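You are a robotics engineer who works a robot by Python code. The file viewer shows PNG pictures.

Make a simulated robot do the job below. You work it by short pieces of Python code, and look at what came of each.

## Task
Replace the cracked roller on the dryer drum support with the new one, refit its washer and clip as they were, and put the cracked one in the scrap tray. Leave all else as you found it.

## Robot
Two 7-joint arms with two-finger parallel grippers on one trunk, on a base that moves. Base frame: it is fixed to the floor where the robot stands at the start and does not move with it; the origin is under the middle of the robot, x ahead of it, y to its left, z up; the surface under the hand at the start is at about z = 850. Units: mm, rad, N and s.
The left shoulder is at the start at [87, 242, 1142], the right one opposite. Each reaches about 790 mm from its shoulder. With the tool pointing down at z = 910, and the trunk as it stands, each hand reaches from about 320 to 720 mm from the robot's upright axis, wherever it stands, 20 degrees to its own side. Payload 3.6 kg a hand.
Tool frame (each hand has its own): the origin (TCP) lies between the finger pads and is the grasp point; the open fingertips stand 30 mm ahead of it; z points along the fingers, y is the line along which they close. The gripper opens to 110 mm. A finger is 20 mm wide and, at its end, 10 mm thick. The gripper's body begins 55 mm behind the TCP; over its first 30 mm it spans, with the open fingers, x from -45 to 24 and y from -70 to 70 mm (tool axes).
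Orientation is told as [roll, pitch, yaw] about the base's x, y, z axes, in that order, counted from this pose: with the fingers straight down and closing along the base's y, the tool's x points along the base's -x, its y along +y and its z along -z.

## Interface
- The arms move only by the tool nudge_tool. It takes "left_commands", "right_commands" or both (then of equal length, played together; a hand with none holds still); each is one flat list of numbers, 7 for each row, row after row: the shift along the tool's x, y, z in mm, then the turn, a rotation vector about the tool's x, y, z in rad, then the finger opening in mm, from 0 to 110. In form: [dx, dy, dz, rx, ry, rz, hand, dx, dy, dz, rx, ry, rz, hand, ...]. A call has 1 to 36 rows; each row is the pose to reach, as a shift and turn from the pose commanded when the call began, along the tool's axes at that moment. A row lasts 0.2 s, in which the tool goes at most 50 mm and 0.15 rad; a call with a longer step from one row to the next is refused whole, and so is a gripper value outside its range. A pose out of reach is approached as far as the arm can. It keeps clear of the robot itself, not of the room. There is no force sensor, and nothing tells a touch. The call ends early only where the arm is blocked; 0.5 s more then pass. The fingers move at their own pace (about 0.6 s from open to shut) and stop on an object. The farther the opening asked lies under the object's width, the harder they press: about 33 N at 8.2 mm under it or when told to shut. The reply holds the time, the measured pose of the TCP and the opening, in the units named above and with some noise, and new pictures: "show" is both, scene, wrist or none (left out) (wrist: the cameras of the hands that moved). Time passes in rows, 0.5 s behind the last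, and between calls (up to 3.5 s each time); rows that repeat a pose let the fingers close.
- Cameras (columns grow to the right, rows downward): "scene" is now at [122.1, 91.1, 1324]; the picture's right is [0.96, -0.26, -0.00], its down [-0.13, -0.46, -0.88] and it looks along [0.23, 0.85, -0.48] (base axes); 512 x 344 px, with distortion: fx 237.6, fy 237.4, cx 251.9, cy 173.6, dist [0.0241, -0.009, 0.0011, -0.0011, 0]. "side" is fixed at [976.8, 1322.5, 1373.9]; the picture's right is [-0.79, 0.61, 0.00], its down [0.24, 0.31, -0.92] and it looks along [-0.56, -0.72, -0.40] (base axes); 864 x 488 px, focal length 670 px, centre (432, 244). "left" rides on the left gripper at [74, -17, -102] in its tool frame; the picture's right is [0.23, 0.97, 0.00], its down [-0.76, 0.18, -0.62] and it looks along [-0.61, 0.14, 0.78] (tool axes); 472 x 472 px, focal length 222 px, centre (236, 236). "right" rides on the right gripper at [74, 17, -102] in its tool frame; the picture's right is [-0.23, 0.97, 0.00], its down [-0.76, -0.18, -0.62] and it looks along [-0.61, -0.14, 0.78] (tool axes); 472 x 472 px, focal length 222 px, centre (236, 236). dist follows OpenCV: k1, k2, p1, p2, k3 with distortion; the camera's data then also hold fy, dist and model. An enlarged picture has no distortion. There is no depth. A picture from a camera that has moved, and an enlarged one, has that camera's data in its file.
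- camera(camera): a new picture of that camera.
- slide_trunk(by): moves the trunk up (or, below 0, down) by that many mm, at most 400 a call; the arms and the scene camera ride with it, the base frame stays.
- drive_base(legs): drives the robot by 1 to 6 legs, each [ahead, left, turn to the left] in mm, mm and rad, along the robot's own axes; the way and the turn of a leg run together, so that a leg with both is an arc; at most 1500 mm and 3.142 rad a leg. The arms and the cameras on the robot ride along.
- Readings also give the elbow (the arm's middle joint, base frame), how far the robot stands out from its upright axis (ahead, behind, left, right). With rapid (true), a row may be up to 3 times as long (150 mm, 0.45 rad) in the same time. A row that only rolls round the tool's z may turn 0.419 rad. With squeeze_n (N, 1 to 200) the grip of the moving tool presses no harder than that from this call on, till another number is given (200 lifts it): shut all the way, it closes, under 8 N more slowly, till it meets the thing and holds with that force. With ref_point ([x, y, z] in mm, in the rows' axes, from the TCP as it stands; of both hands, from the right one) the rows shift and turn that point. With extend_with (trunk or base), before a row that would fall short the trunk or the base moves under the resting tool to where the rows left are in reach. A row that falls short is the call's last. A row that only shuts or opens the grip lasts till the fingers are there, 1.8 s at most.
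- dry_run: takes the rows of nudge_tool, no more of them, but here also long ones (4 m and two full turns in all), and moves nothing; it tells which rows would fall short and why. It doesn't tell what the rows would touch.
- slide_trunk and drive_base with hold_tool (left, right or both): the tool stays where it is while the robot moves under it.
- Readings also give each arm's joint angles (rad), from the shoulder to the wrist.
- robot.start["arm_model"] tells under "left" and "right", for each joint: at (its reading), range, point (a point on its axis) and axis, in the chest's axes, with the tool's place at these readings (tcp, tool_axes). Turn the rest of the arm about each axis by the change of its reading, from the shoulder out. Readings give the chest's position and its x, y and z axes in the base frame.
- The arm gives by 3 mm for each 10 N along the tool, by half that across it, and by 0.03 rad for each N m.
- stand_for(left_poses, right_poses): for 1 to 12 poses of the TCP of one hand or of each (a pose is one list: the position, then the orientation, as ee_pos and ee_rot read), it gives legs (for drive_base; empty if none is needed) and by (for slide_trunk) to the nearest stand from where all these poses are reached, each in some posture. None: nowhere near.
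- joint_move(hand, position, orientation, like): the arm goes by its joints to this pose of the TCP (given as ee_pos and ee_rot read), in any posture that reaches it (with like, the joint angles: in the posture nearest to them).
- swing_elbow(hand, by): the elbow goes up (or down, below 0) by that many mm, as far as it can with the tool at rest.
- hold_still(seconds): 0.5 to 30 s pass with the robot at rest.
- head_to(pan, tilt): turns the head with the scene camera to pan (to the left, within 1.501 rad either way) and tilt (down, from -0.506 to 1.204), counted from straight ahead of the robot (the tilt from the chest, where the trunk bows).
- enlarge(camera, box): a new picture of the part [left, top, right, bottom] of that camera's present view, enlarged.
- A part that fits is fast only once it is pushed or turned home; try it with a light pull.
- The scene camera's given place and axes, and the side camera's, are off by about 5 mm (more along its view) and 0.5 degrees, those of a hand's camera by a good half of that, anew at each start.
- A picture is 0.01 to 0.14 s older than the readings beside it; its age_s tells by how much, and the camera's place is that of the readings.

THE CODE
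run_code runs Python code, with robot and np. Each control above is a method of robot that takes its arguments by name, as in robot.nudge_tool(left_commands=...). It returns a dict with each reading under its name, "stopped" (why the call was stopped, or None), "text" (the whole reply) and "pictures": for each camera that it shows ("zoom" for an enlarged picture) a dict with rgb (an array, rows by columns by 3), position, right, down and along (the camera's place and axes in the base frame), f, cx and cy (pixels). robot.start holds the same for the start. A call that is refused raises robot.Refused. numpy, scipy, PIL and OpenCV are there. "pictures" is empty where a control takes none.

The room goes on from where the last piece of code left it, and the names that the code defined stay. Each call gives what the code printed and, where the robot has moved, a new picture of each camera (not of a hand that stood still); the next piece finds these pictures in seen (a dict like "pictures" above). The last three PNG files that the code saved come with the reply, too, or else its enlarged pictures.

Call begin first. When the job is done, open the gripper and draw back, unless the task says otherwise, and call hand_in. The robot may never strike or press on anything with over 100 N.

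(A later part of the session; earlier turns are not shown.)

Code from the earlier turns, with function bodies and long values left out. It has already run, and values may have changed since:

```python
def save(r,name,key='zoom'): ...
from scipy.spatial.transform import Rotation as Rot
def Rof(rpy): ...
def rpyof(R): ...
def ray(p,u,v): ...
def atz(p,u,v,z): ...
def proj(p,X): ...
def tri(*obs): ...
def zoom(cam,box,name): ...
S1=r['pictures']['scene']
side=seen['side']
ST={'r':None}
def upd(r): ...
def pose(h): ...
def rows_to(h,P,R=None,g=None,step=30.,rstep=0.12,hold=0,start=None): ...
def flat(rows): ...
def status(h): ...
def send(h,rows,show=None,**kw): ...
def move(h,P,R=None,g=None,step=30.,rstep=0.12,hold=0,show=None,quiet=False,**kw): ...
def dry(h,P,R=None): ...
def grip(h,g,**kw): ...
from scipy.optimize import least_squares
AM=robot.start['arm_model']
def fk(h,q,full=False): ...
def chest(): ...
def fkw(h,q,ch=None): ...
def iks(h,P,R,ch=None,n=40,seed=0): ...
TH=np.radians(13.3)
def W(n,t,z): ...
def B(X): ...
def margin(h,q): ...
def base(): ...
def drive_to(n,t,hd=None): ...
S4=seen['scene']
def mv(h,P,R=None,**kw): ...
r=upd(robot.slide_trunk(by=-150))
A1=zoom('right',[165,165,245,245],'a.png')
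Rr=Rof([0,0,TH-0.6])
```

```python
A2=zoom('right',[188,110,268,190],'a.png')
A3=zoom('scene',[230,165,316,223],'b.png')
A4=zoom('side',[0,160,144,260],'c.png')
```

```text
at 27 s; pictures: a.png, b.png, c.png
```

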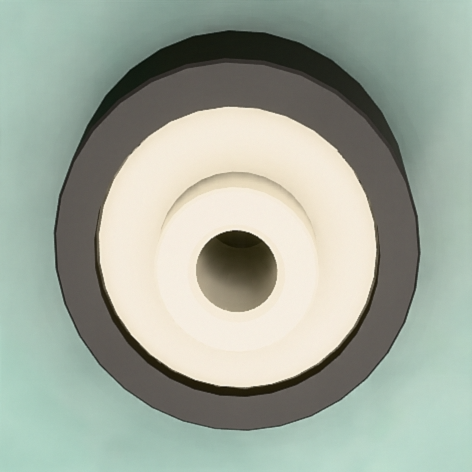

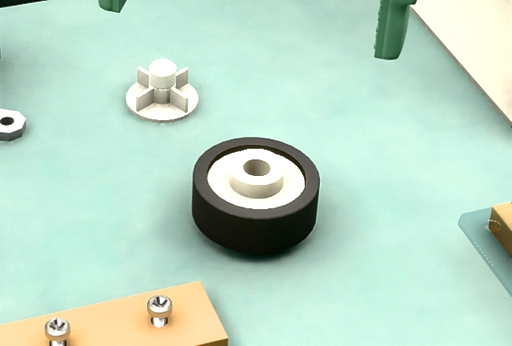

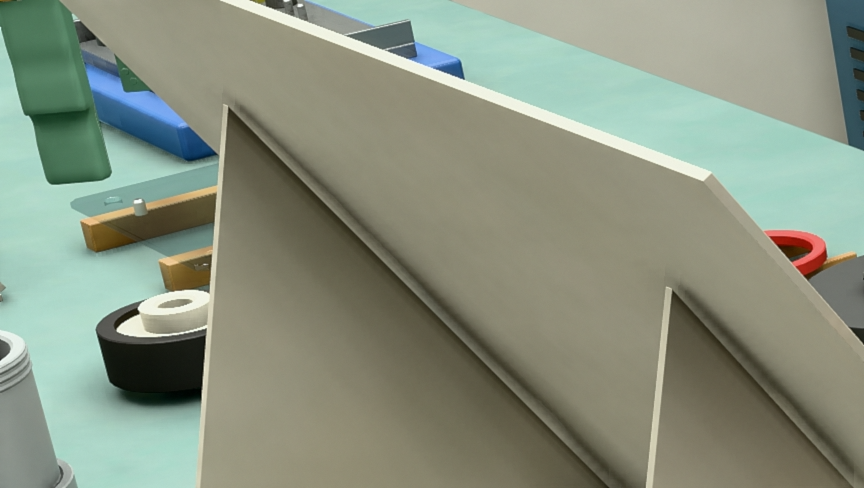

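```python
print(tri((A1,228,282),(A2,236.5,271)))
print(tri((A1,228,282),(A2,236.5,271),(A3,256.5,167)))
print(tri((A1,228,282),(A2,236.5,271),(A3,256.5,167),(A4,175,302)))
def circ(p,pts,z):
    X=np.array([atz(p,u,v,z)[:2] for u,v in pts]); A=np.c_[2*X,np.ones(len(X))]; s=np.linalg.lstsq(A,(X**2).sum(1),rcond=None)[0]
    return s[:2],2*np.sqrt(s[2]+s[:2]@s[:2])
for z in (874,880,886):
    print(z,circ(A2,[(55,250),(238,62),(419,252),(238,429)],z),circ(A2,[(196,271),(236,230),(277,271),(237,312)],z),circ(A3,[(193,174),(256,138),(320,174),(256,210)],z))
```

```text
(array([ 832.179, -133.914,  874.97 ]), [1.462094720673044, 1.4620947206730193])
(array([ 826.431, -130.51 ,  890.037]), [3.874234169461404, 2.0170143095164286, 2.01809747899613])
(array([ 832.706, -132.223,  883.847]), [5.300695638109384, 3.385918573285464, 2.9603004602045524, 5.760919574369975])
874 (array([ 830.924, -131.588]), np.float64(59.79824274811707)) (array([ 832.275, -132.712]), np.float64(13.501023489765334)) (array([ 844.17 , -132.443]), np.float64(56.87401248240288))
880 (array([ 829.378, -130.319]), np.float64(58.162921615531566)) (array([ 830.692, -131.413]), np.float64(13.131806803610921)) (array([ 836.92 , -131.143]), np.float64(56.07353377048003))
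886 (array([ 827.833, -129.051]), np.float64(56.52760048295349)) (array([ 829.11 , -130.114]), np.float64(12.762590117571577)) (array([ 829.671, -129.844]), np.float64(55.27305505852356))
at 27 s; pictures: none, as the robot has not moved
```

```python
Rr=Rof([0,0,TH-0.6])
mv('right',[829,-130,920],Rr,g=85,step=20)
print(ST['r']['right_joint angles'])
A2=zoom('right',[140,110,340,310],'a.png')
A3=zoom('scene',[220,150,326,223],'b.png')
A4=zoom('side',[0,170,110,260],'c.png')
```

```text
right [828.1, -130.6, 919.3] [0.005, -0.001, -0.366] grip 85.1 t 28.3 stopped None
[1.908, 0.396, -1.97, 0.929, -1.747, 1.635, -2.555]
at 28 s; pictures: scene, right, side, a.png, b.png, c.png
```

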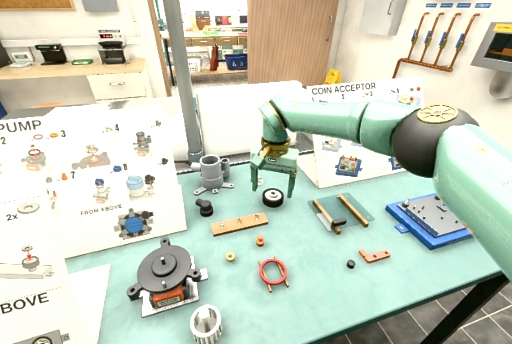

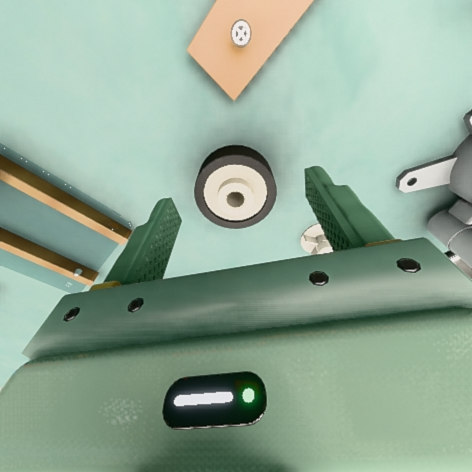

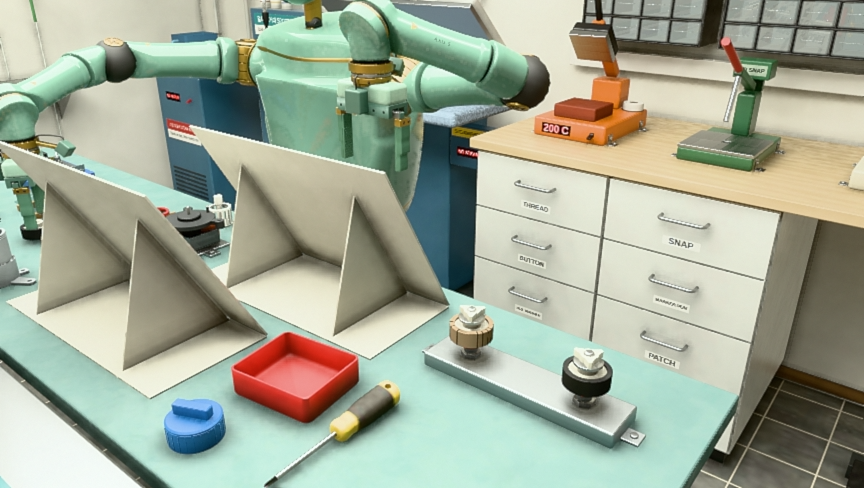

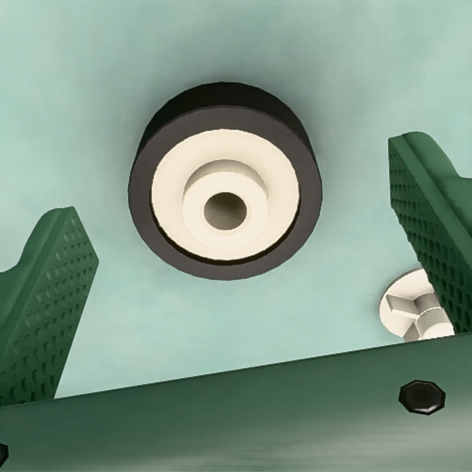

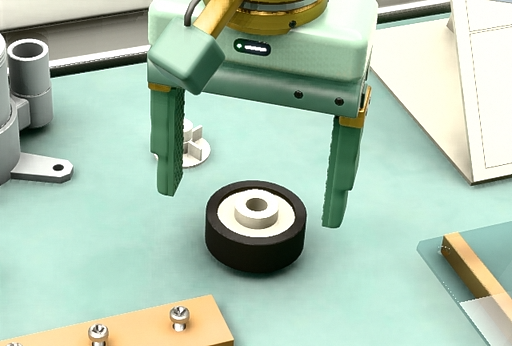

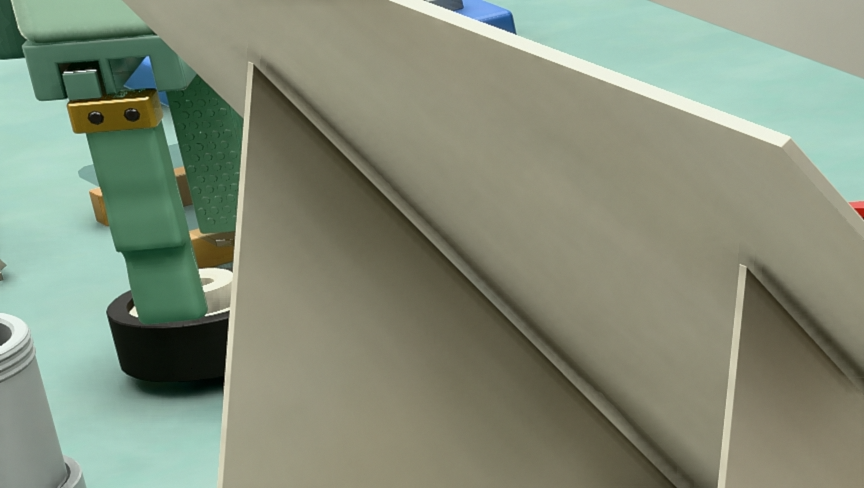

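```python
P,R=pose('right')
for x in(10,-10):
    for y in(-42.5,42.5): print(x,y,proj(A2,P+R@[x,y,30]),proj(A3,P+R@[x,y,30]))
for z in (878,882,886):
    print(z,circ(A2,[(128,192),(225,105),(322,192),(225,279)],z),circ(A2,[(204,211),(225,192),(247,211),(225,230)],z+5))
```

```text
10 -42.5 [ 74.909 218.893] [327.846 231.043]
10 42.5 [374.774 155.293] [182.084 201.778]
-10 -42.5 [100.773 273.804] [334.07  209.296]
-10 42.5 [378.569 219.672] [191.556 181.398]
878 (array([ 828.315, -131.118]), np.float64(58.63243521310708)) (array([ 828.799, -131.316]), np.float64(12.811843801676893))
882 (array([ 826.531, -129.922]), np.float64(56.99580059444838)) (array([ 826.936, -130.072]), np.float64(12.441291558663021))
886 (array([ 824.747, -128.727]), np.float64(55.35916597579792)) (array([ 825.074, -128.828]), np.float64(12.070739315721005))
at 28 s; pictures: none, as the robot has not moved
```

```python
obs={(10,-42.5):(73,207),(10,42.5):(389,139),(-10,-42.5):(99,262),(-10,42.5):(391,198)}
def shifted(p,d): 
    q=dict(p); q['position']=np.array(p['position'])+d; return q
s=least_squares(lambda d: np.concatenate([proj(shifted(A2,R@d),P+R@[x,y,30])-o for (x,y),o in obs.items()]),np.zeros(3)); print(s.x,s.fun)
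dR=s.x
for z in (874,878,882):
    print(z,circ(shifted(A2,R@dR),[(128,192),(225,105),(322,192),(225,279)],z))
```

```text
[-6.189 -2.909  3.391] [-0.047 -3.18  -0.869 -3.433  1.099  0.302 -0.02   6.654]
874 (array([ 833.331, -136.214]), np.float64(58.878234165001686))
878 (array([ 831.547, -135.019]), np.float64(57.241599546363894))
882 (array([ 829.763, -133.823]), np.float64(55.60496492771877))
at 28 s; pictures: none, as the robot has not moved
```

```python
mv('right',[829.5,-133,893],Rr,g=80,step=10)
A3=zoom('scene',[220,150,326,223],'a.png')
grip('right',40,squeeze_n=25)
A3=zoom('scene',[220,150,326,223],'b.png')
A4=zoom('side',[0,170,110,260],'c.png')
```

```text
right [828.6, -133.0, 892.9] [-0.006, -0.003, -0.364] grip 80.2 t 29.4 stopped None
right [828.5, -133.4, 892.6] [-0.006, -0.004, -0.366] grip 57.4 t 31.4 stopped None
at 31 s; pictures: scene, right, side, a.png, b.png, c.png
```

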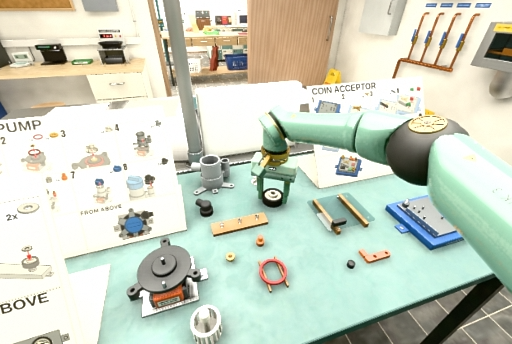

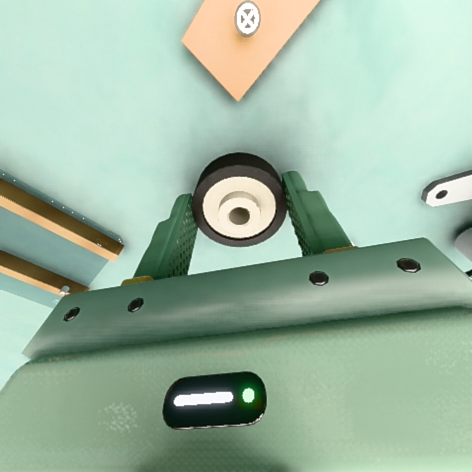

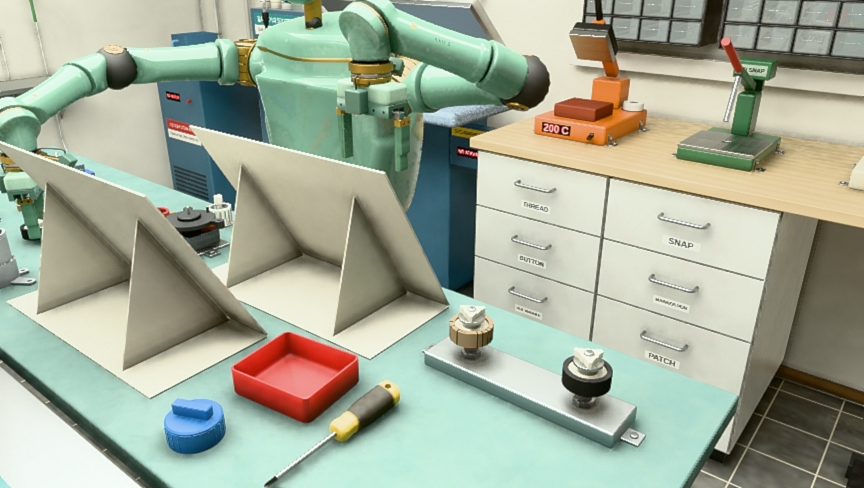

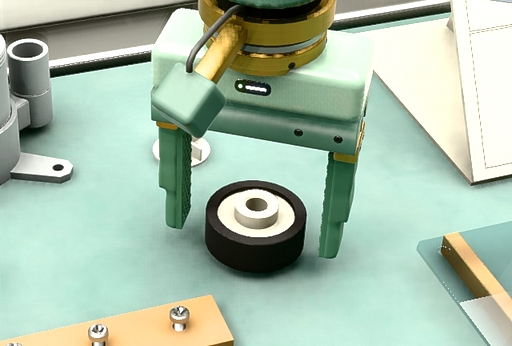

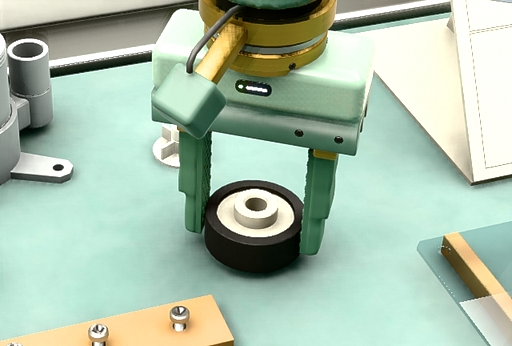

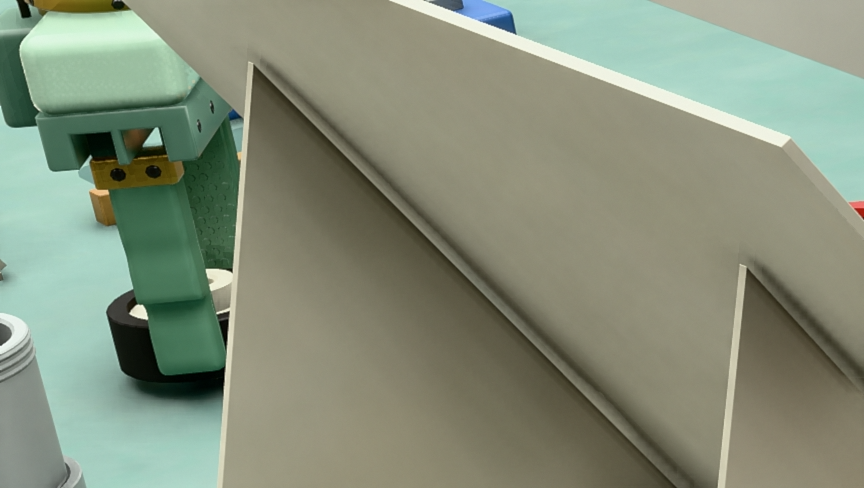

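```python
ZR_PICK=892.6
mv('right',[829,-133,1000],Rr,step=20)
mv('right',W(560,-300,1100),Rr,step=30)
r=upd(robot.slide_trunk(by=140)); print(r['text'])
```

```text
right [831.1, -133.8, 1000.7] [-0.003, 0.002, -0.369] grip 57.4 t 33.3 stopped None
right [612.3, -163.7, 1101.2] [-0.003, 0.002, -0.369] grip 57.4 t 35.5 stopped None
time_s: 37.7
left_ee_pos: [398.1, 428.8, 1227.3]
left_ee_rot: [-0.001, -0.001, 0.236]
left_grip_width: 110.0
left_joint angles: [2.227, 1.372, -1.721, 1.932, 2.789, -2.466, 1.555]
left_elbow: [132.9, 498.8, 1316.4]
right_ee_pos: [613.6, -162.0, 1239.9]
right_ee_rot: [0.009, -0.003, -0.369]
right_grip_width: 57.4
right_joint angles: [2.225, 0.77, -1.806, 1.794, -1.812, 2.014, -2.213]
right_elbow: [489.6, -427.9, 1397.5]
trunk travel left (down, up): [-383.0, 380.0]
robot x, y, heading: [136.4, -58.7, 0.238]
stands out: [493.0, 294.0, 607.0, 509.0]
chest position: [165.7, -51.0, 1270.0]
chest axes: [[0.9689, 0.2329, -0.0836], [-0.2337, 0.9723, -0.0001], [0.0813, 0.0196, 0.9965]]
head pan, tilt: [-0.298, 0.6]
at 38 s; pictures: scene, right, left, side
```

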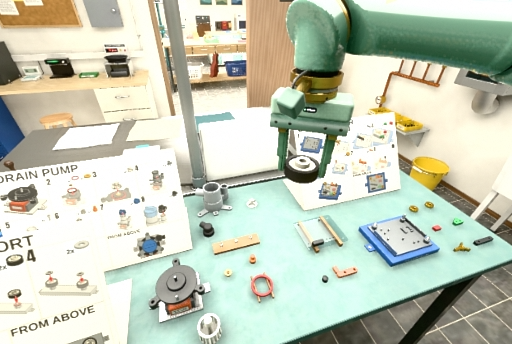

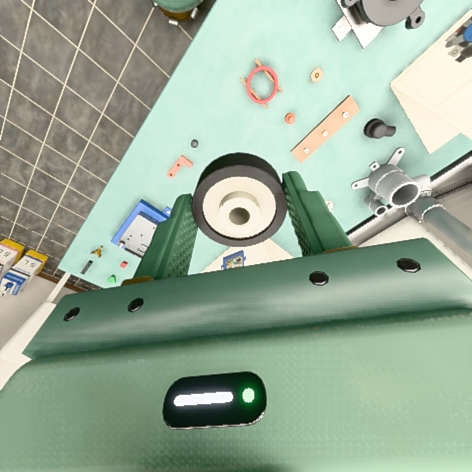

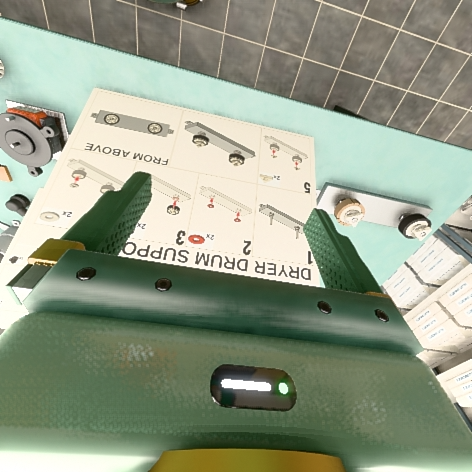

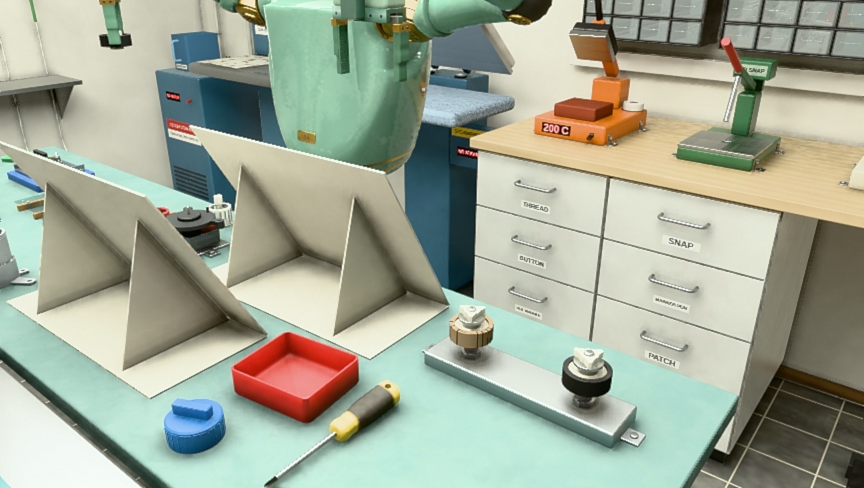

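```python
r=drive_to(95,330)
r=upd(robot.head_to(pan=1.2,tilt=0.55)); S5=r['pictures']['scene']
```

```text
time_s: 41.3
left_ee_pos: [275.5, 835.9, 1228.4]
left_ee_rot: [-0.001, -0.003, 0.236]
left_grip_width: 110.0
left_joint angles: [2.231, 1.372, -1.721, 1.932, 2.789, -2.468, 1.557]
left_elbow: [14.0, 905.8, 1312.3]
right_ee_pos: [493.5, 242.8, 1240.8]
right_ee_rot: [0.005, 0.006, -0.371]
right_grip_width: 57.4
right_joint angles: [2.225, 0.766, -1.808, 1.784, -1.808, 2.021, -2.222]
right_elbow: [372.2, -16.9, 1397.0]
trunk travel left (down, up): [-384.0, 379.0]
robot x, y, heading: [15.0, 348.2, 0.235]
stands out: [494.0, 294.0, 608.0, 508.0]
chest position: [45.9, 354.5, 1270.4]
chest axes: [[0.969, 0.2327, -0.0833], [-0.2336, 0.9723, -0.0004], [0.0809, 0.0199, 0.9965]]
head pan, tilt: [-0.298, 0.6]
at 43 s; pictures: scene, right, left, side
```

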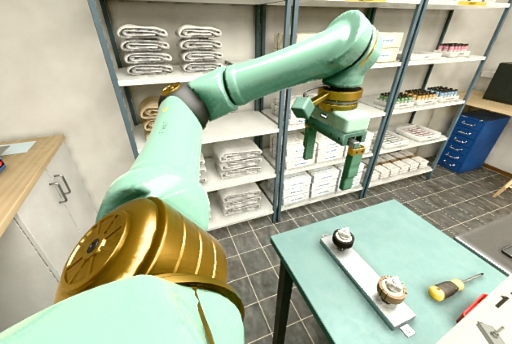

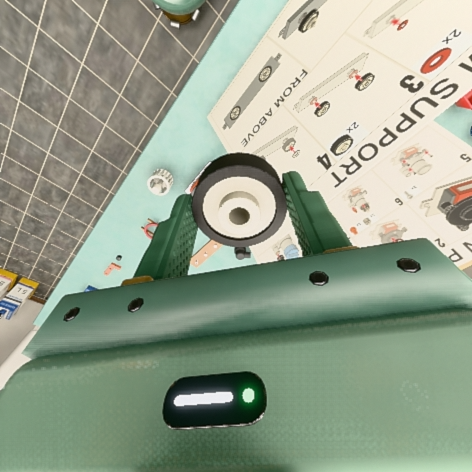

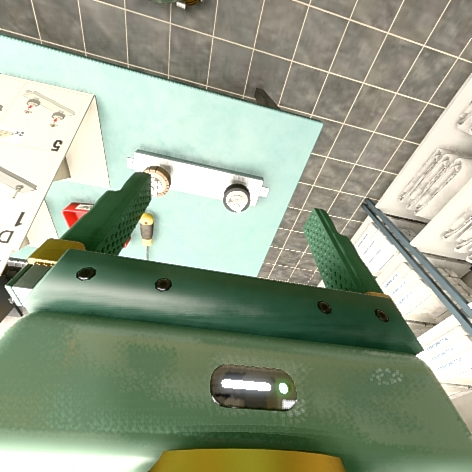

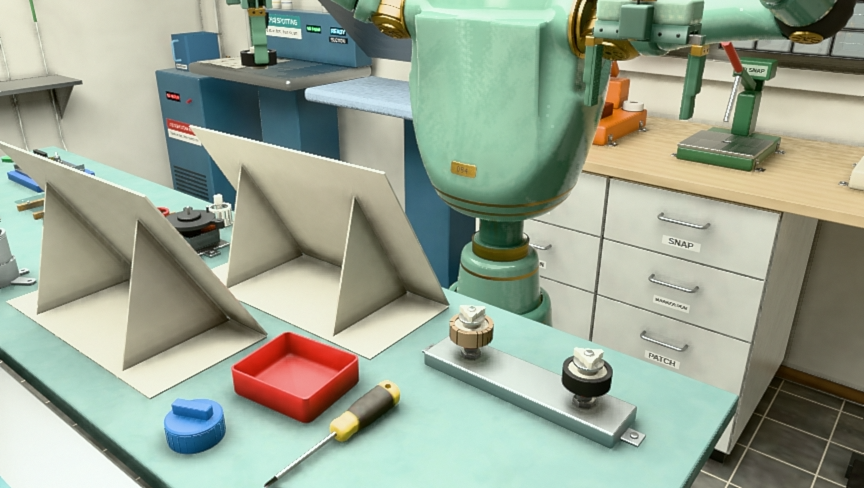

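```python
print(B(atz(S5,276,223,0)),B(atz(S5,361,199,0)))
r=drive_to(95,680)
r=upd(robot.head_to(pan=-0.15,tilt=0.7)); S6=r['pictures']['scene']
```

```text
[ 925.327 1779.2      0.   ] [1858.436 1785.114    0.   ]
time_s: 45.9
left_ee_pos: [195.1, 1173.6, 1227.4]
left_ee_rot: [-0.003, -0.003, 0.237]
left_grip_width: 110.0
left_joint angles: [2.231, 1.372, -1.721, 1.932, 2.791, -2.466, 1.557]
left_elbow: [-66.2, 1240.2, 1313.2]
right_ee_pos: [413.1, 580.7, 1241.4]
right_ee_rot: [0.004, 0.004, -0.371]
right_grip_width: 57.4
right_joint angles: [2.227, 0.766, -1.808, 1.784, -1.808, 2.021, -2.222]
right_elbow: [292.6, 316.9, 1396.0]
trunk travel left (down, up): [-384.0, 379.0]
robot x, y, heading: [-68.1, 685.7, 0.237]
stands out: [495.0, 295.0, 609.0, 507.0]
chest position: [-33.4, 691.8, 1270.6]
chest axes: [[0.9687, 0.2339, -0.0834], [-0.2348, 0.972, -0.0012], [0.0808, 0.0208, 0.9965]]
head pan, tilt: [1.199, 0.55]
at 48 s; pictures: scene, right, left, side
```

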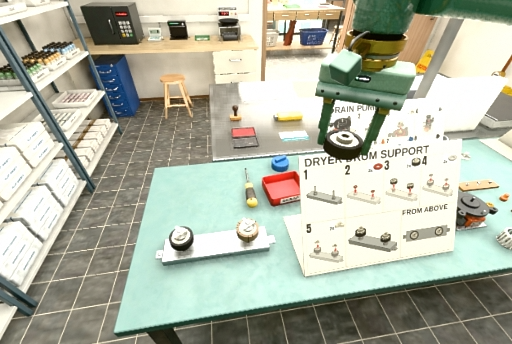

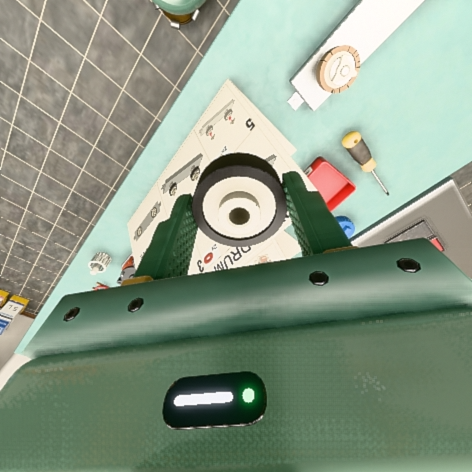

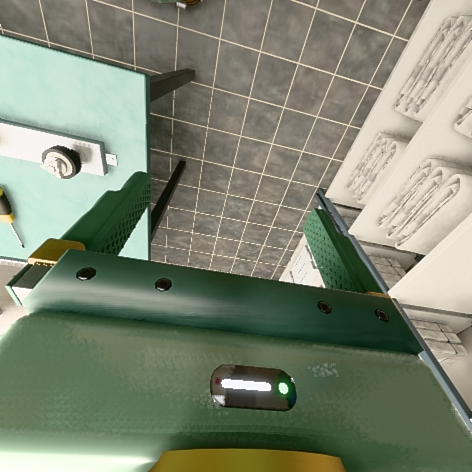

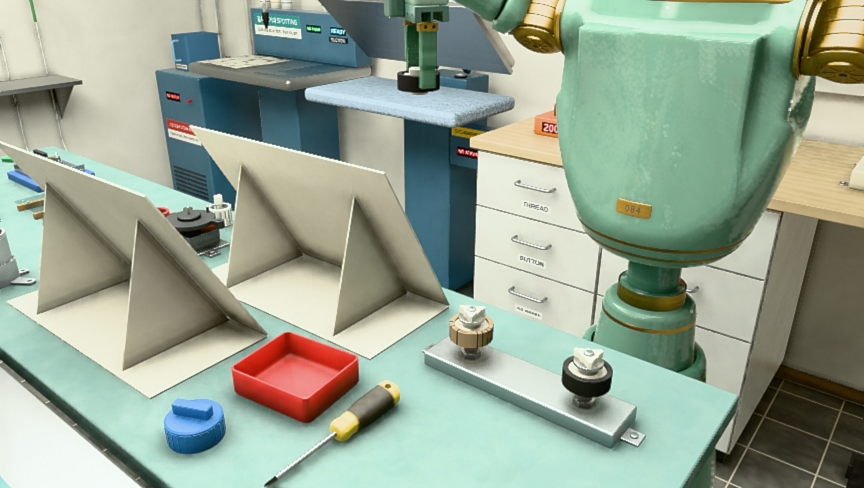

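```python
zoom('scene',[235,150,325,215],'a.png')
H1=zoom('scene',[205,203,291,261],'b.png')
H2=zoom('side',[400,285,544,367],'c.png')
```

```text
at 48 s; pictures: a.png, b.png, c.png
```

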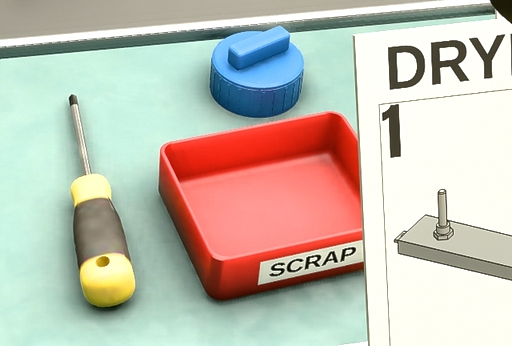

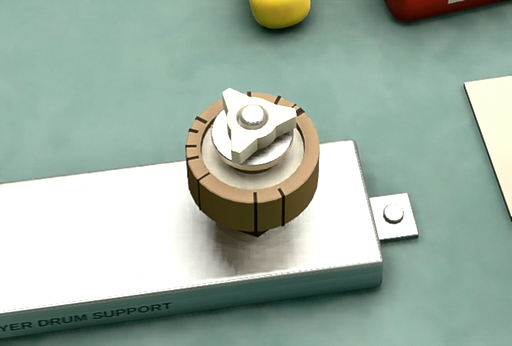

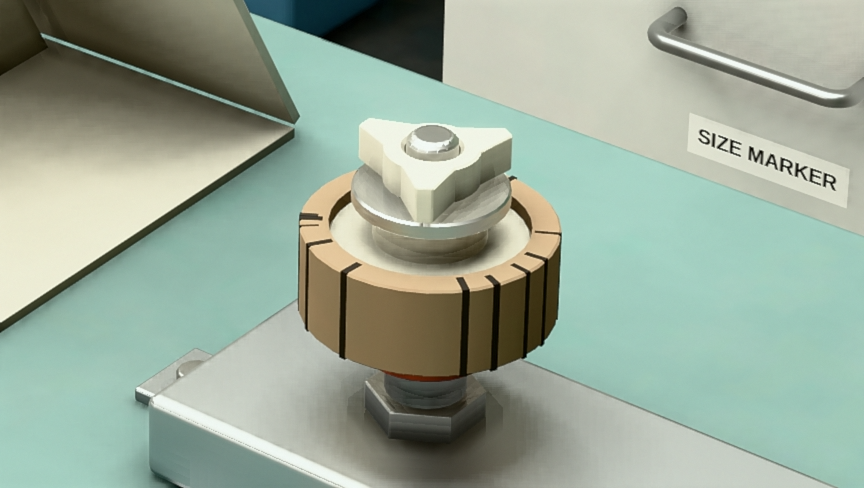

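```python
X,e=tri((H1,252.5,113),(H2,433,134)); print(X,B(X),e)
for n,(u,v) in dict(c1=(114,333),c2=(400,292),c3=(152,168),b1=(303,277)).items(): print(n,B(atz(S6,u,v,850)))
for n,(u,v) in dict(s1=(162,258),s2=(268,247),s3=(266,227)).items(): print(n,B(atz(S6,u,v,870)))
Rr2=Rof([0,0,TH])
dry('right',W(520,700,1200),Rr2)
mv('right',W(520,700,1200),Rr2)
r=upd(robot.slide_trunk(by=-130)); print(r['text'])
dry('right',W(505,820,895),Rr2)
```

```text
[457.683 744.356 945.118] [616.646 619.102 945.118] [2.3541348685272827, 2.3541348685275416]
c1 [443.091 927.344 850.   ]
c2 [432.475 280.427 850.   ]
c3 [1005.096  945.742  850.   ]
b1 [499.517 497.335 850.   ]
s1 [591.796 846.667 870.   ]
s2 [582.794 570.706 870.   ]
s3 [648.003 563.556 870.   ]
every row is in reach
right [343.4, 800.3, 1198.5] [-0.001, -0.004, 0.228] grip 57.4 t 49.8 stopped None
time_s: 52.0
left_ee_pos: [195.5, 1169.8, 1099.4]
left_ee_rot: [0.001, -0.005, 0.236]
left_grip_width: 110.0
left_joint angles: [2.766, 1.456, -2.11, 2.061, 2.857, -2.484, 1.6]
left_elbow: [-62.6, 1248.9, 1184.7]
right_ee_pos: [344.5, 799.8, 1070.5]
right_ee_rot: [0.0, 0.004, 0.23]
right_grip_width: 57.4
right_joint angles: [2.236, 0.166, -1.712, 1.686, -1.655, 1.77, -2.22]
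right_elbow: [359.1, 512.9, 1278.5]
trunk travel left (down, up): [-254.0, 509.0]
robot x, y, heading: [-68.1, 685.3, 0.237]
stands out: [484.0, 295.0, 616.0, 319.0]
chest position: [3.1, 697.8, 1142.0]
chest axes: [[0.9542, 0.2306, -0.1904], [-0.2349, 0.972, -0.0001], [0.1851, 0.0448, 0.9817]]
head pan, tilt: [-0.15, 0.7]
every row is in reach
at 52 s; pictures: scene, right, left, side
```

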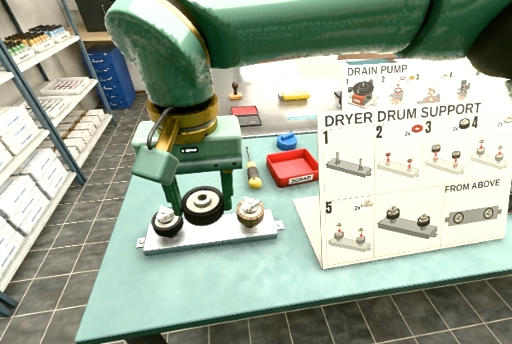

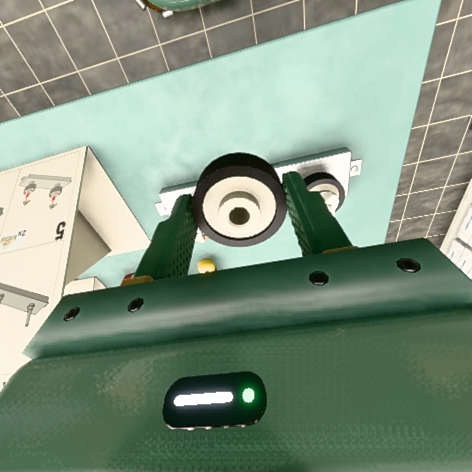

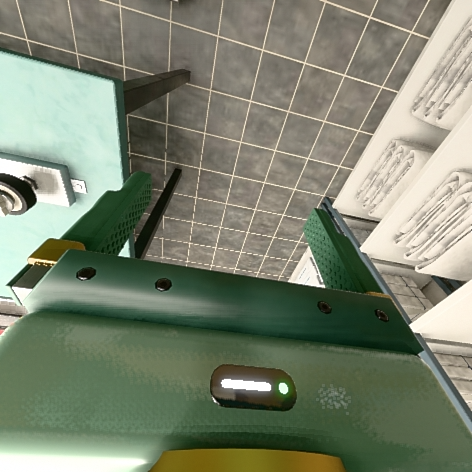

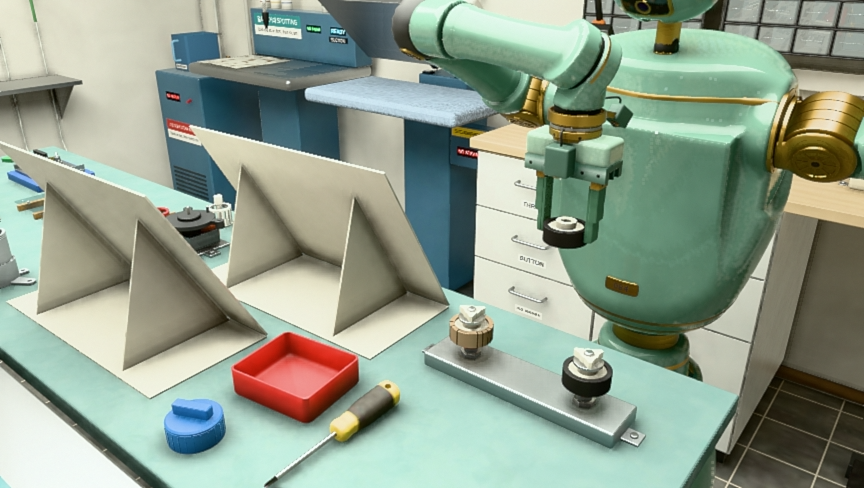

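```python
mv('right',W(510,815,1000),Rr2)
mv('right',W(510,815,905),Rr2,step=20)
mv('right',W(510,815,893),Rr2,step=4)
u,v=proj(side,W(510,815,870)); print(u,v)
zoom('side',[u-72,v-55,u+72,v+27],'a.png')
S=robot.camera(camera='scene')['pictures']['scene']
u,v=proj(S,W(510,815,870)); zoom('scene',[u-50,v-40,u+50,v+28],'b.png')
```

```text
right [309.6, 913.3, 998.8] [-0.003, -0.003, 0.238] grip 57.4 t 53.7 stopped None
SHORT by 3.2
time_s: 53.7
left_ee_pos: [195.3, 1170.8, 1098.6]
left_ee_rot: [0.001, -0.003, 0.236]
left_grip_width: 110.0
left_joint angles: [2.763, 1.457, -2.108, 2.061, 2.855, -2.484, 1.599]
left_elbow: [-63.2, 1247.7, 1182.0]
right_ee_pos: [309.6, 913.3, 998.8]
right_ee_rot: [-0.003, -0.003, 0.238]
right_grip_width: 57.4
right_joint angles: [2.089, -0.218, -1.761, 1.36, -1.707, 1.672, -2.133]
right_elbow: [329.0, 628.5, 1230.2]
right joints allow a turn about the tool's z of: [5.585, -0.873]
trunk travel left (down, up): [-254.0, 509.0]
robot x, y, heading: [-68.0, 685.3, 0.237]
stands out: [475.0, 295.
right [309.4, 909.5, 905.0] [0.004, -0.002, 0.229] grip 57.4 t 55.2 stopped None
right [308.3, 909.9, 892.7] [-0.007, 0.001, 0.228] grip 57.4 t 56.3 stopped None
642.250131247876 373.67450623728496
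at 56 s; pictures: scene, right, side, a.png, b.png
```

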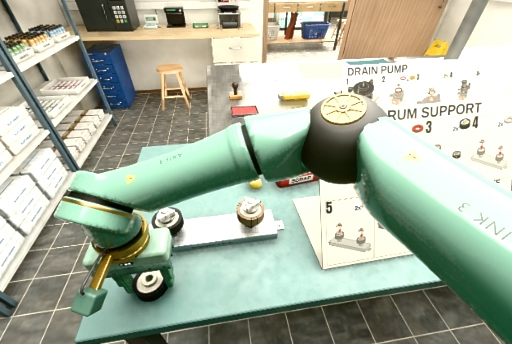

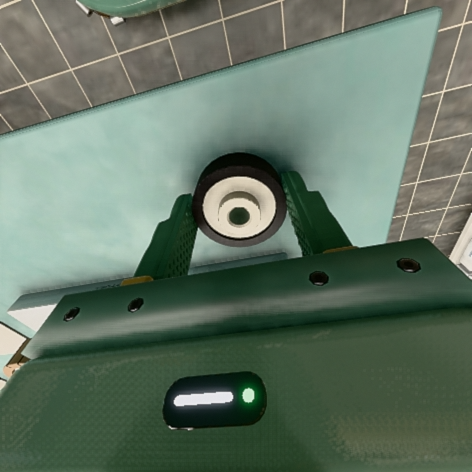

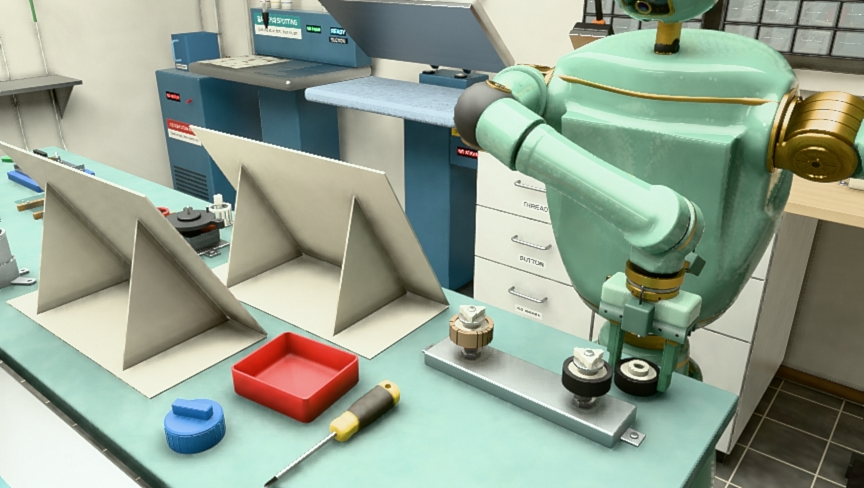

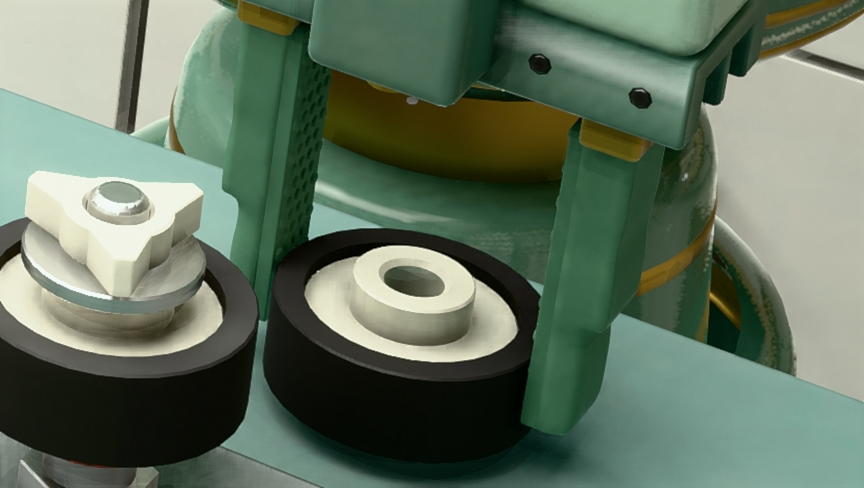

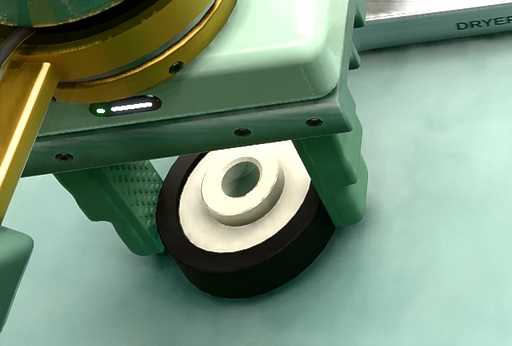

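```python
mv('right',pose('right')[0]+[0,0,-0.7],Rr2)
grip('right',85,squeeze_n=200)
mv('right',W(510,815,1020),Rr2,step=25)
mv('right',W(500,600,1130),Rof([0,0,TH-0.3]),step=35)
mv('right',W(480,380,1130),Rof([0,0,TH-0.6]),step=35)
print(ST['r']['text'])
```

```text
right [308.7, 909.5, 892.3] [0.005, 0.0, 0.236] grip 57.4 t 56.7 stopped None
right [309.2, 909.8, 892.2] [0.005, 0.002, 0.236] grip 85.4 t 57.5 stopped None
right [307.1, 910.5, 1020.0] [0.005, 0.002, 0.236] grip 85.4 t 59.6 stopped None
right [345.5, 697.8, 1129.9] [0.0, -0.007, -0.071] grip 85.4 t 61.8 stopped None
SHORT by 3.3
time_s: 61.8
left_ee_pos: [195.2, 1170.6, 1098.6]
left_ee_rot: [0.001, -0.003, 0.236]
left_grip_width: 110.0
left_joint angles: [2.787, 1.454, -2.115, 2.058, 2.88, -2.503, 1.616]
left_elbow: [-61.5, 1245.5, 1180.1]
right_ee_pos: [345.5, 697.8, 1129.9]
right_ee_rot: [0.0, -0.007, -0.071]
right_grip_width: 85.4
right_joint angles: [2.409, 0.476, -1.688, 1.902, -1.595, 1.908, -2.058]
right_elbow: [335.7, 407.5, 1304.3]
right joints allow a turn about the tool's z of: [5.061, -0.873]
trunk travel left (down, up): [-254.0, 509.0]
robot x, y, heading: [-68.1, 685.3, 0.237]
stands out: [460.0, 295.0,
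right [381.5, 483.2, 1129.3] [-0.002, 0.0, -0.364] grip 85.4 t 63.6 stopped None
SHORT by 3.5
time_s: 63.6
left_ee_pos: [195.1, 1170.7, 1098.6]
left_ee_rot: [-0.001, -0.003, 0.236]
left_grip_width: 110.0
left_joint angles: [2.787, 1.454, -2.115, 2.058, 2.88, -2.503, 1.616]
left_elbow: [-64.0, 1246.1, 1179.2]
right_ee_pos: [381.5, 483.2, 1129.3]
right_ee_rot: [-0.002, 0.0, -0.364]
right_grip_width: 85.4
right_joint angles: [2.632, 1.119, -1.929, 2.084, -1.831, 2.217, -2.377]
right_elbow: [250.8, 232.3, 1250.0]
right joints allow a turn about the tool's z of: [5.585, -0.524]
trunk travel left (down, up): [-254.0, 509.0]
robot x, y, heading: [-68.1, 685.3, 0.237]
stands out: [440.0, 295.0
time_s: 63.6
left_ee_pos: [195.1, 1170.7, 1098.6]
left_ee_rot: [-0.001, -0.003, 0.236]
left_grip_width: 110.0
left_joint angles: [2.787, 1.454, -2.115, 2.058, 2.88, -2.503, 1.616]
left_elbow: [-64.0, 1246.1, 1179.2]
right_ee_pos: [381.5, 483.2, 1129.3]
right_ee_rot: [-0.002, 0.0, -0.364]
right_grip_width: 85.4
right_joint angles: [2.632, 1.119, -1.929, 2.084, -1.831, 2.217, -2.377]
right_elbow: [250.8, 232.3, 1250.0]
right joints allow a turn about the tool's z of: [5.585, -0.524]
trunk travel left (down, up): [-254.0, 509.0]
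robot x, y, heading: [-68.1, 685.3, 0.237]
stands out: [440.0, 295.0, 616.0, 582.0]
chest position: [5.7, 698.7, 1136.6]
chest axes: [[0.9533, 0.2304, -0.1952], [-0.2349, 0.972, 0.0], [0.1897, 0.0458, 0.9808]]
head pan, tilt: [-0.15, 0.7]
at 64 s; pictures: scene, right, side
```

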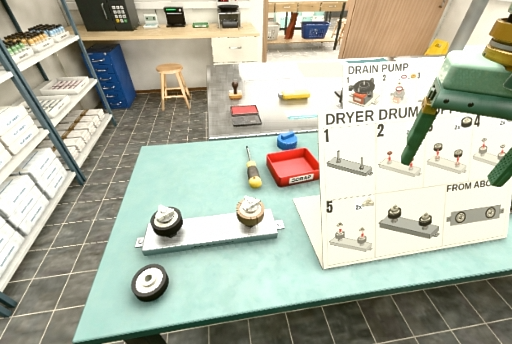

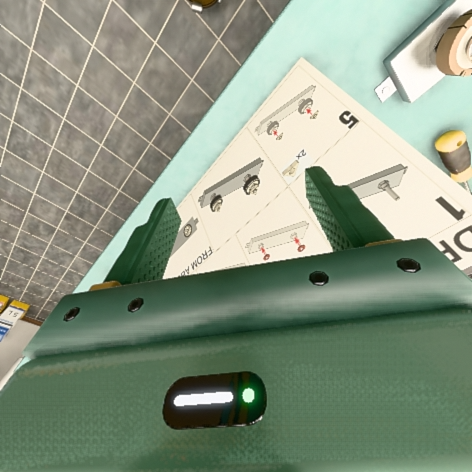

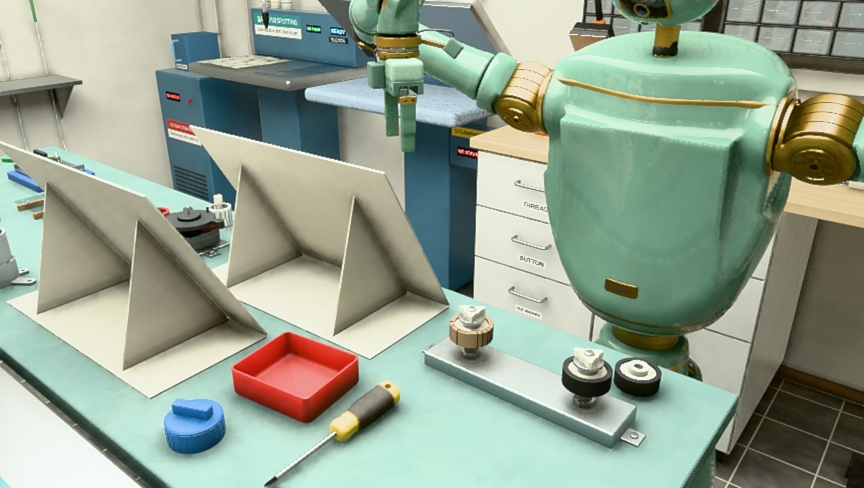

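```python
c=B(atz(H1,252.5,118,942))
for u,v in [(228,90),(296,113),(238,152)]:
    d=B(atz(H1,u,v,942))-c; print(d,np.hypot(*d[:2]),np.degrees(np.arctan2(d[1],d[0])))
c=B(atz(H2,433,147,942))
for u,v in [(366,121),(510,134),(426,190)]:
    d=B(atz(H2,u,v,942))-c; print(d,np.hypot(*d[:2]),np.degrees(np.arctan2(d[1],d[0])))
ch0=(np.array([69,0,1137.]),np.array([[0.9808,0,-0.195],[0,1,0],[0.195,0,0.9808]]).T)
def ik_near(h,P,R,q0,ch=None):
    c,C=ch or chest(); Pc=C.T@(np.array(P)-c); Rc=C.T@R
    rg=np.array(AM[h]['range']); mid=rg.mean(1); hw=(rg[:,1]-rg[:,0])/2
    def f(q):
        p,r=fk(h,q); return np.r_[(p-Pc),300*Rot.from_matrix(r@Rc.T).as_rotvec(),1.0*((q-mid)/hw)**3]
    s=least_squares(f,np.clip(q0,rg[:,0]+1e-3,rg[:,1]-1e-3),bounds=(rg[:,0],rg[:,1]),max_nfev=80)
    return s.x,np.linalg.norm(s.fun[:6])
for P in ([520,60,960],[415,60,885],[415,255,890],[520,60,1050],[625,160,890]):
  for yaw in (-0.5,0,0.5):
    o=[]
    for q0 in ([1.9,0.68,-1.85,1.7,-1.95,1.65,-2.6+yaw],[1.5,0.68,-1.3,1.7,2.1,-2.1,1.7+yaw]):
        q,e=ik_near('left',P,Rof([0,0,yaw]),np.array(q0),ch0); o.append((np.round(q,2),round(e,1),round(margin('left',q),2)))
    print(P,yaw,o[0][1:],o[1])
```

```text
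[16.783  8.656  0.   ] 18.883463807999338 27.284417138462338
[ -0.054 -18.998   0.   ] 18.99792914194722 -90.16182066902795
[-16.843   8.397   0.   ] 18.819992410360612 153.5025928779251
[ -0.292 -18.702   0.   ] 18.70438759187384 -90.89486716936972
[-15.606   9.911   0.   ] 18.48771085463954 147.58109813840576
[16.525 10.     0.   ] 19.315357076905475 31.178481580012228
[520, 60, 960] -0.5 (np.float64(0.0), np.float64(0.06)) (array([ 1.8 ,  0.34, -1.57,  1.55,  2.23, -1.93,  1.34]), np.float64(0.0), np.float64(0.63))
[520, 60, 960] 0 (np.float64(0.0), np.float64(0.55)) (array([ 1.83,  0.34, -1.6 ,  1.55,  2.24, -1.9 ,  1.82]), np.float64(0.0), np.float64(0.63))
[520, 60, 960] 0.5 (np.float64(0.0), np.float64(0.73)) (array([ 1.89,  0.34, -1.68,  1.56,  2.25, -1.81,  2.27]), np.float64(0.0), np.float64(0.61))
[415, 60, 885] -0.5 (np.float64(0.0), np.float64(0.52)) (array([ 1.68,  0.43, -1.67,  1.98,  2.  , -1.79,  1.61]), np.float64(0.0), np.float64(0.53))
[415, 60, 885] 0 (np.float64(0.0), np.float64(0.53)) (array([ 1.72,  0.43, -1.72,  1.98,  2.  , -1.72,  2.09]), np.float64(0.0), np.float64(0.53))
[415, 60, 885] 0.5 (np.float64(0.0), np.float64(0.53)) (array([ 1.83,  0.41, -1.83,  1.98,  2.  , -1.59,  2.54]), np.float64(0.0), np.float64(0.46))
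[415, 255, 890] -0.5 (np.float64(0.0), np.float64(0.05)) (array([ 1.56,  1.06, -1.52,  2.17,  2.  , -1.84,  1.19]), np.float64(0.0), np.float64(0.34))
[415, 255, 890] 0 (np.float64(0.0), np.float64(0.34)) (array([ 1.58,  1.06, -1.54,  2.17,  2.  , -1.83,  1.69]), np.float64(0.0), np.float64(0.34))
[415, 255, 890] 0.5 (np.float64(0.0), np.float64(0.34)) (array([ 1.63,  1.06, -1.6 ,  2.17,  1.99, -1.79,  2.18]), np.float64(0.0), np.float64(0.34))
[520, 60, 1050] -0.5 (np.float64(11.1), np.float64(0.0)) (array([ 2.01,  0.32, -1.57,  1.49,  2.48, -2.04,  1.36]), np.float64(0.0), np.float64(0.38))
[520, 60, 1050] 0 (np.float64(0.0), np.float64(0.41)) (array([ 2.03,  0.32, -1.6 ,  1.49,  2.49, -2.01,  1.84]), np.float64(0.0), np.float64(0.38))
[520, 60, 1050] 0.5 (np.float64(0.0), np.float64(0.71)) (array([ 2.09,  0.32, -1.68,  1.49,  2.5 , -1.94,  2.29]), np.float64(0.0), np.float64(0.36))
[625, 160, 890] -0.5 (np.float64(49.8), np.float64(0.0)) (array([ 1.55,  0.35, -1.34,  1.07,  1.97, -1.96,  0.84]), np.float64(0.0), np.float64(0.75))
[625, 160, 890] 0 (np.float64(0.0), np.float64(0.09)) (array([ 1.56,  0.35, -1.35,  1.07,  1.97, -1.96,  1.33]), np.float64(0.0), np.float64(0.75))
[625, 160, 890] 0.5 (np.float64(0.0), np.float64(0.58)) (array([ 1.57,  0.36, -1.38,  1.07,  1.98, -1.94,  1.83]), np.float64(0.0), np.float64(0.76))
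at 64 s; pictures: none, as the robot has not moved
```

```python
r=drive_to(85,570)
RL=Rof([0,0,TH])
dry('left',W(600,625,1040),RL)
```

```text
time_s: 65.2
left_ee_pos: [216.4, 1059.0, 1098.4]
left_ee_rot: [0.001, -0.003, 0.236]
left_grip_width: 110.0
left_joint angles: [2.787, 1.454, -2.115, 2.058, 2.88, -2.503, 1.616]
left_elbow: [-40.0, 1136.8, 1179.2]
right_ee_pos: [400.4, 368.6, 1131.3]
right_ee_rot: [-0.008, -0.002, -0.364]
right_grip_width: 85.4
right_joint angles: [2.634, 1.117, -1.932, 2.082, -1.834, 2.22, -2.381]
right_elbow: [272.2, 122.4, 1251.1]
trunk travel left (down, up): [-251.0, 512.0]
robot x, y, heading: [-45.2, 571.3, 0.237]
stands out: [440.0, 293.0, 615.0, 583.0]
chest position: [24.5, 586.1, 1137.3]
chest axes: [[0.9534, 0.23, -0.1951], [-0.2342, 0.9722, 0.0011], [0.1899, 0.0446, 0.9808]]
head pan, tilt: [-0.15, 0.7]
every row is in reach
at 65 s; pictures: scene, right, left, side
```

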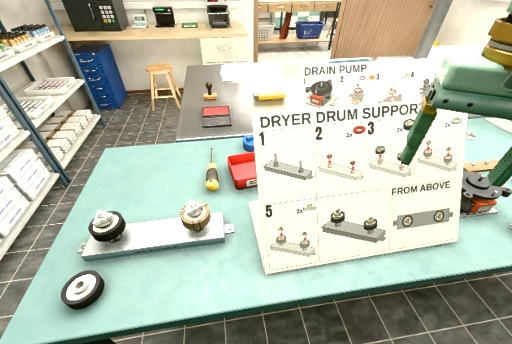

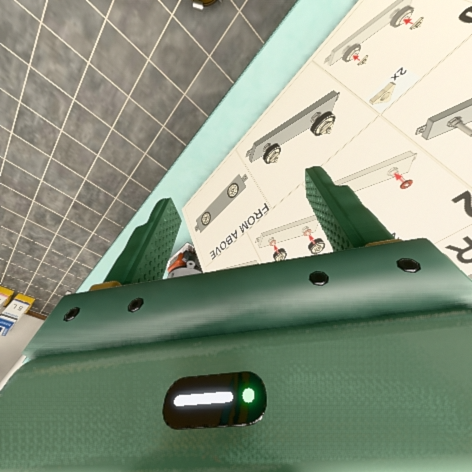

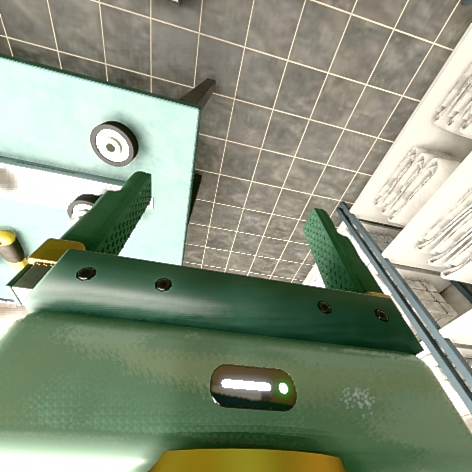

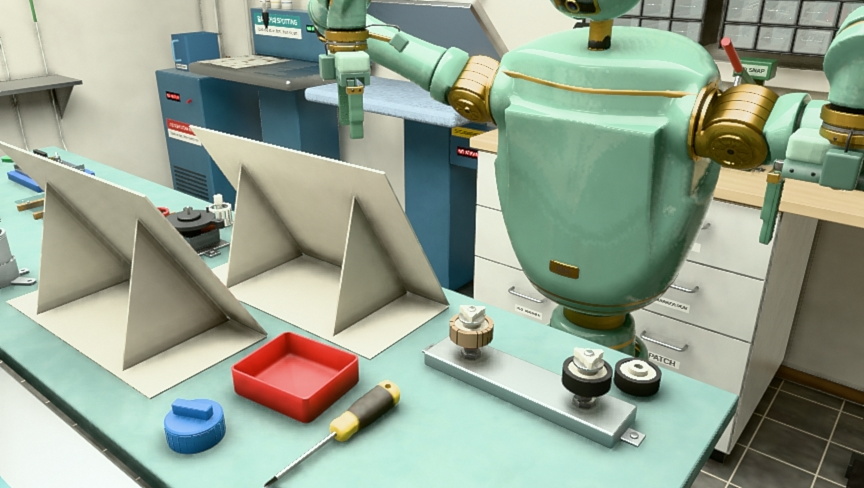

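```python
def mv(h,P,R=None,**kw):
    r=move(h,P,R,**kw); e=np.linalg.norm(pose(h)[0]-np.array(P))
    if e>6: print('SHORT by',round(e,1)); print([l for l in r['text'].split('\n') if 'reach' in l or 'block' in l])
    return r
mv('left',W(520,800,1050),RL,g=70)
mv('left',W(610,640,1030),RL)
print(ST['r']['left_joint angles'],B(np.array(ST['r']['left_elbow'])))
r=upd(robot.head_to(pan=0.1,tilt=0.65))
def cam(c): return robot.camera(camera=c)['pictures'][c]
def zoomat(c,X,half,name='z.png',p=None):
    p=p or cam(c); u,v=proj(p,X); h,w=np.asarray(p['rgb']).shape[:2]; hv=half*h/w
    u=np.clip(u,half,w-half); v=np.clip(v,hv,h-hv)
    r=robot.enlarge(camera=c,box=[int(round(x)) for x in (u-half,v-hv,u+half,v+hv)])
    if name: save(r,name)
    return r['pictures']['zoom']
POST=W(616.6,619.1,945)
L=zoomat('left',POST,40,'a.png')
print({k:v for k,v in L.items() if k!='rgb'}); print(robot.camera(camera='left')['text'])
```

```text
left [321.7, 899.0, 1051.3] [0.004, -0.002, 0.236] grip 70.0 t 67.0 stopped None
left [446.3, 762.5, 1030.3] [-0.003, 0.005, 0.227] grip 70.0 t 69.2 stopped None
[2.173, 0.337, -1.866, 1.546, 2.496, -1.728, 1.644] [ 461.402  884.272 1248.   ]
{'position': array([ 373.8,  729.6, 1131.9]), 'right': array([-0.441,  0.897, -0.002]), 'down': array([0.704, 0.347, 0.619]), 'along': array([ 0.557,  0.272, -0.785]), 'f': 1311.7, 'cx': 389.4, 'cy': 578.2, 'age_s': 0.041}
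taken
at 70 s; pictures: scene, left, side, a.png
```

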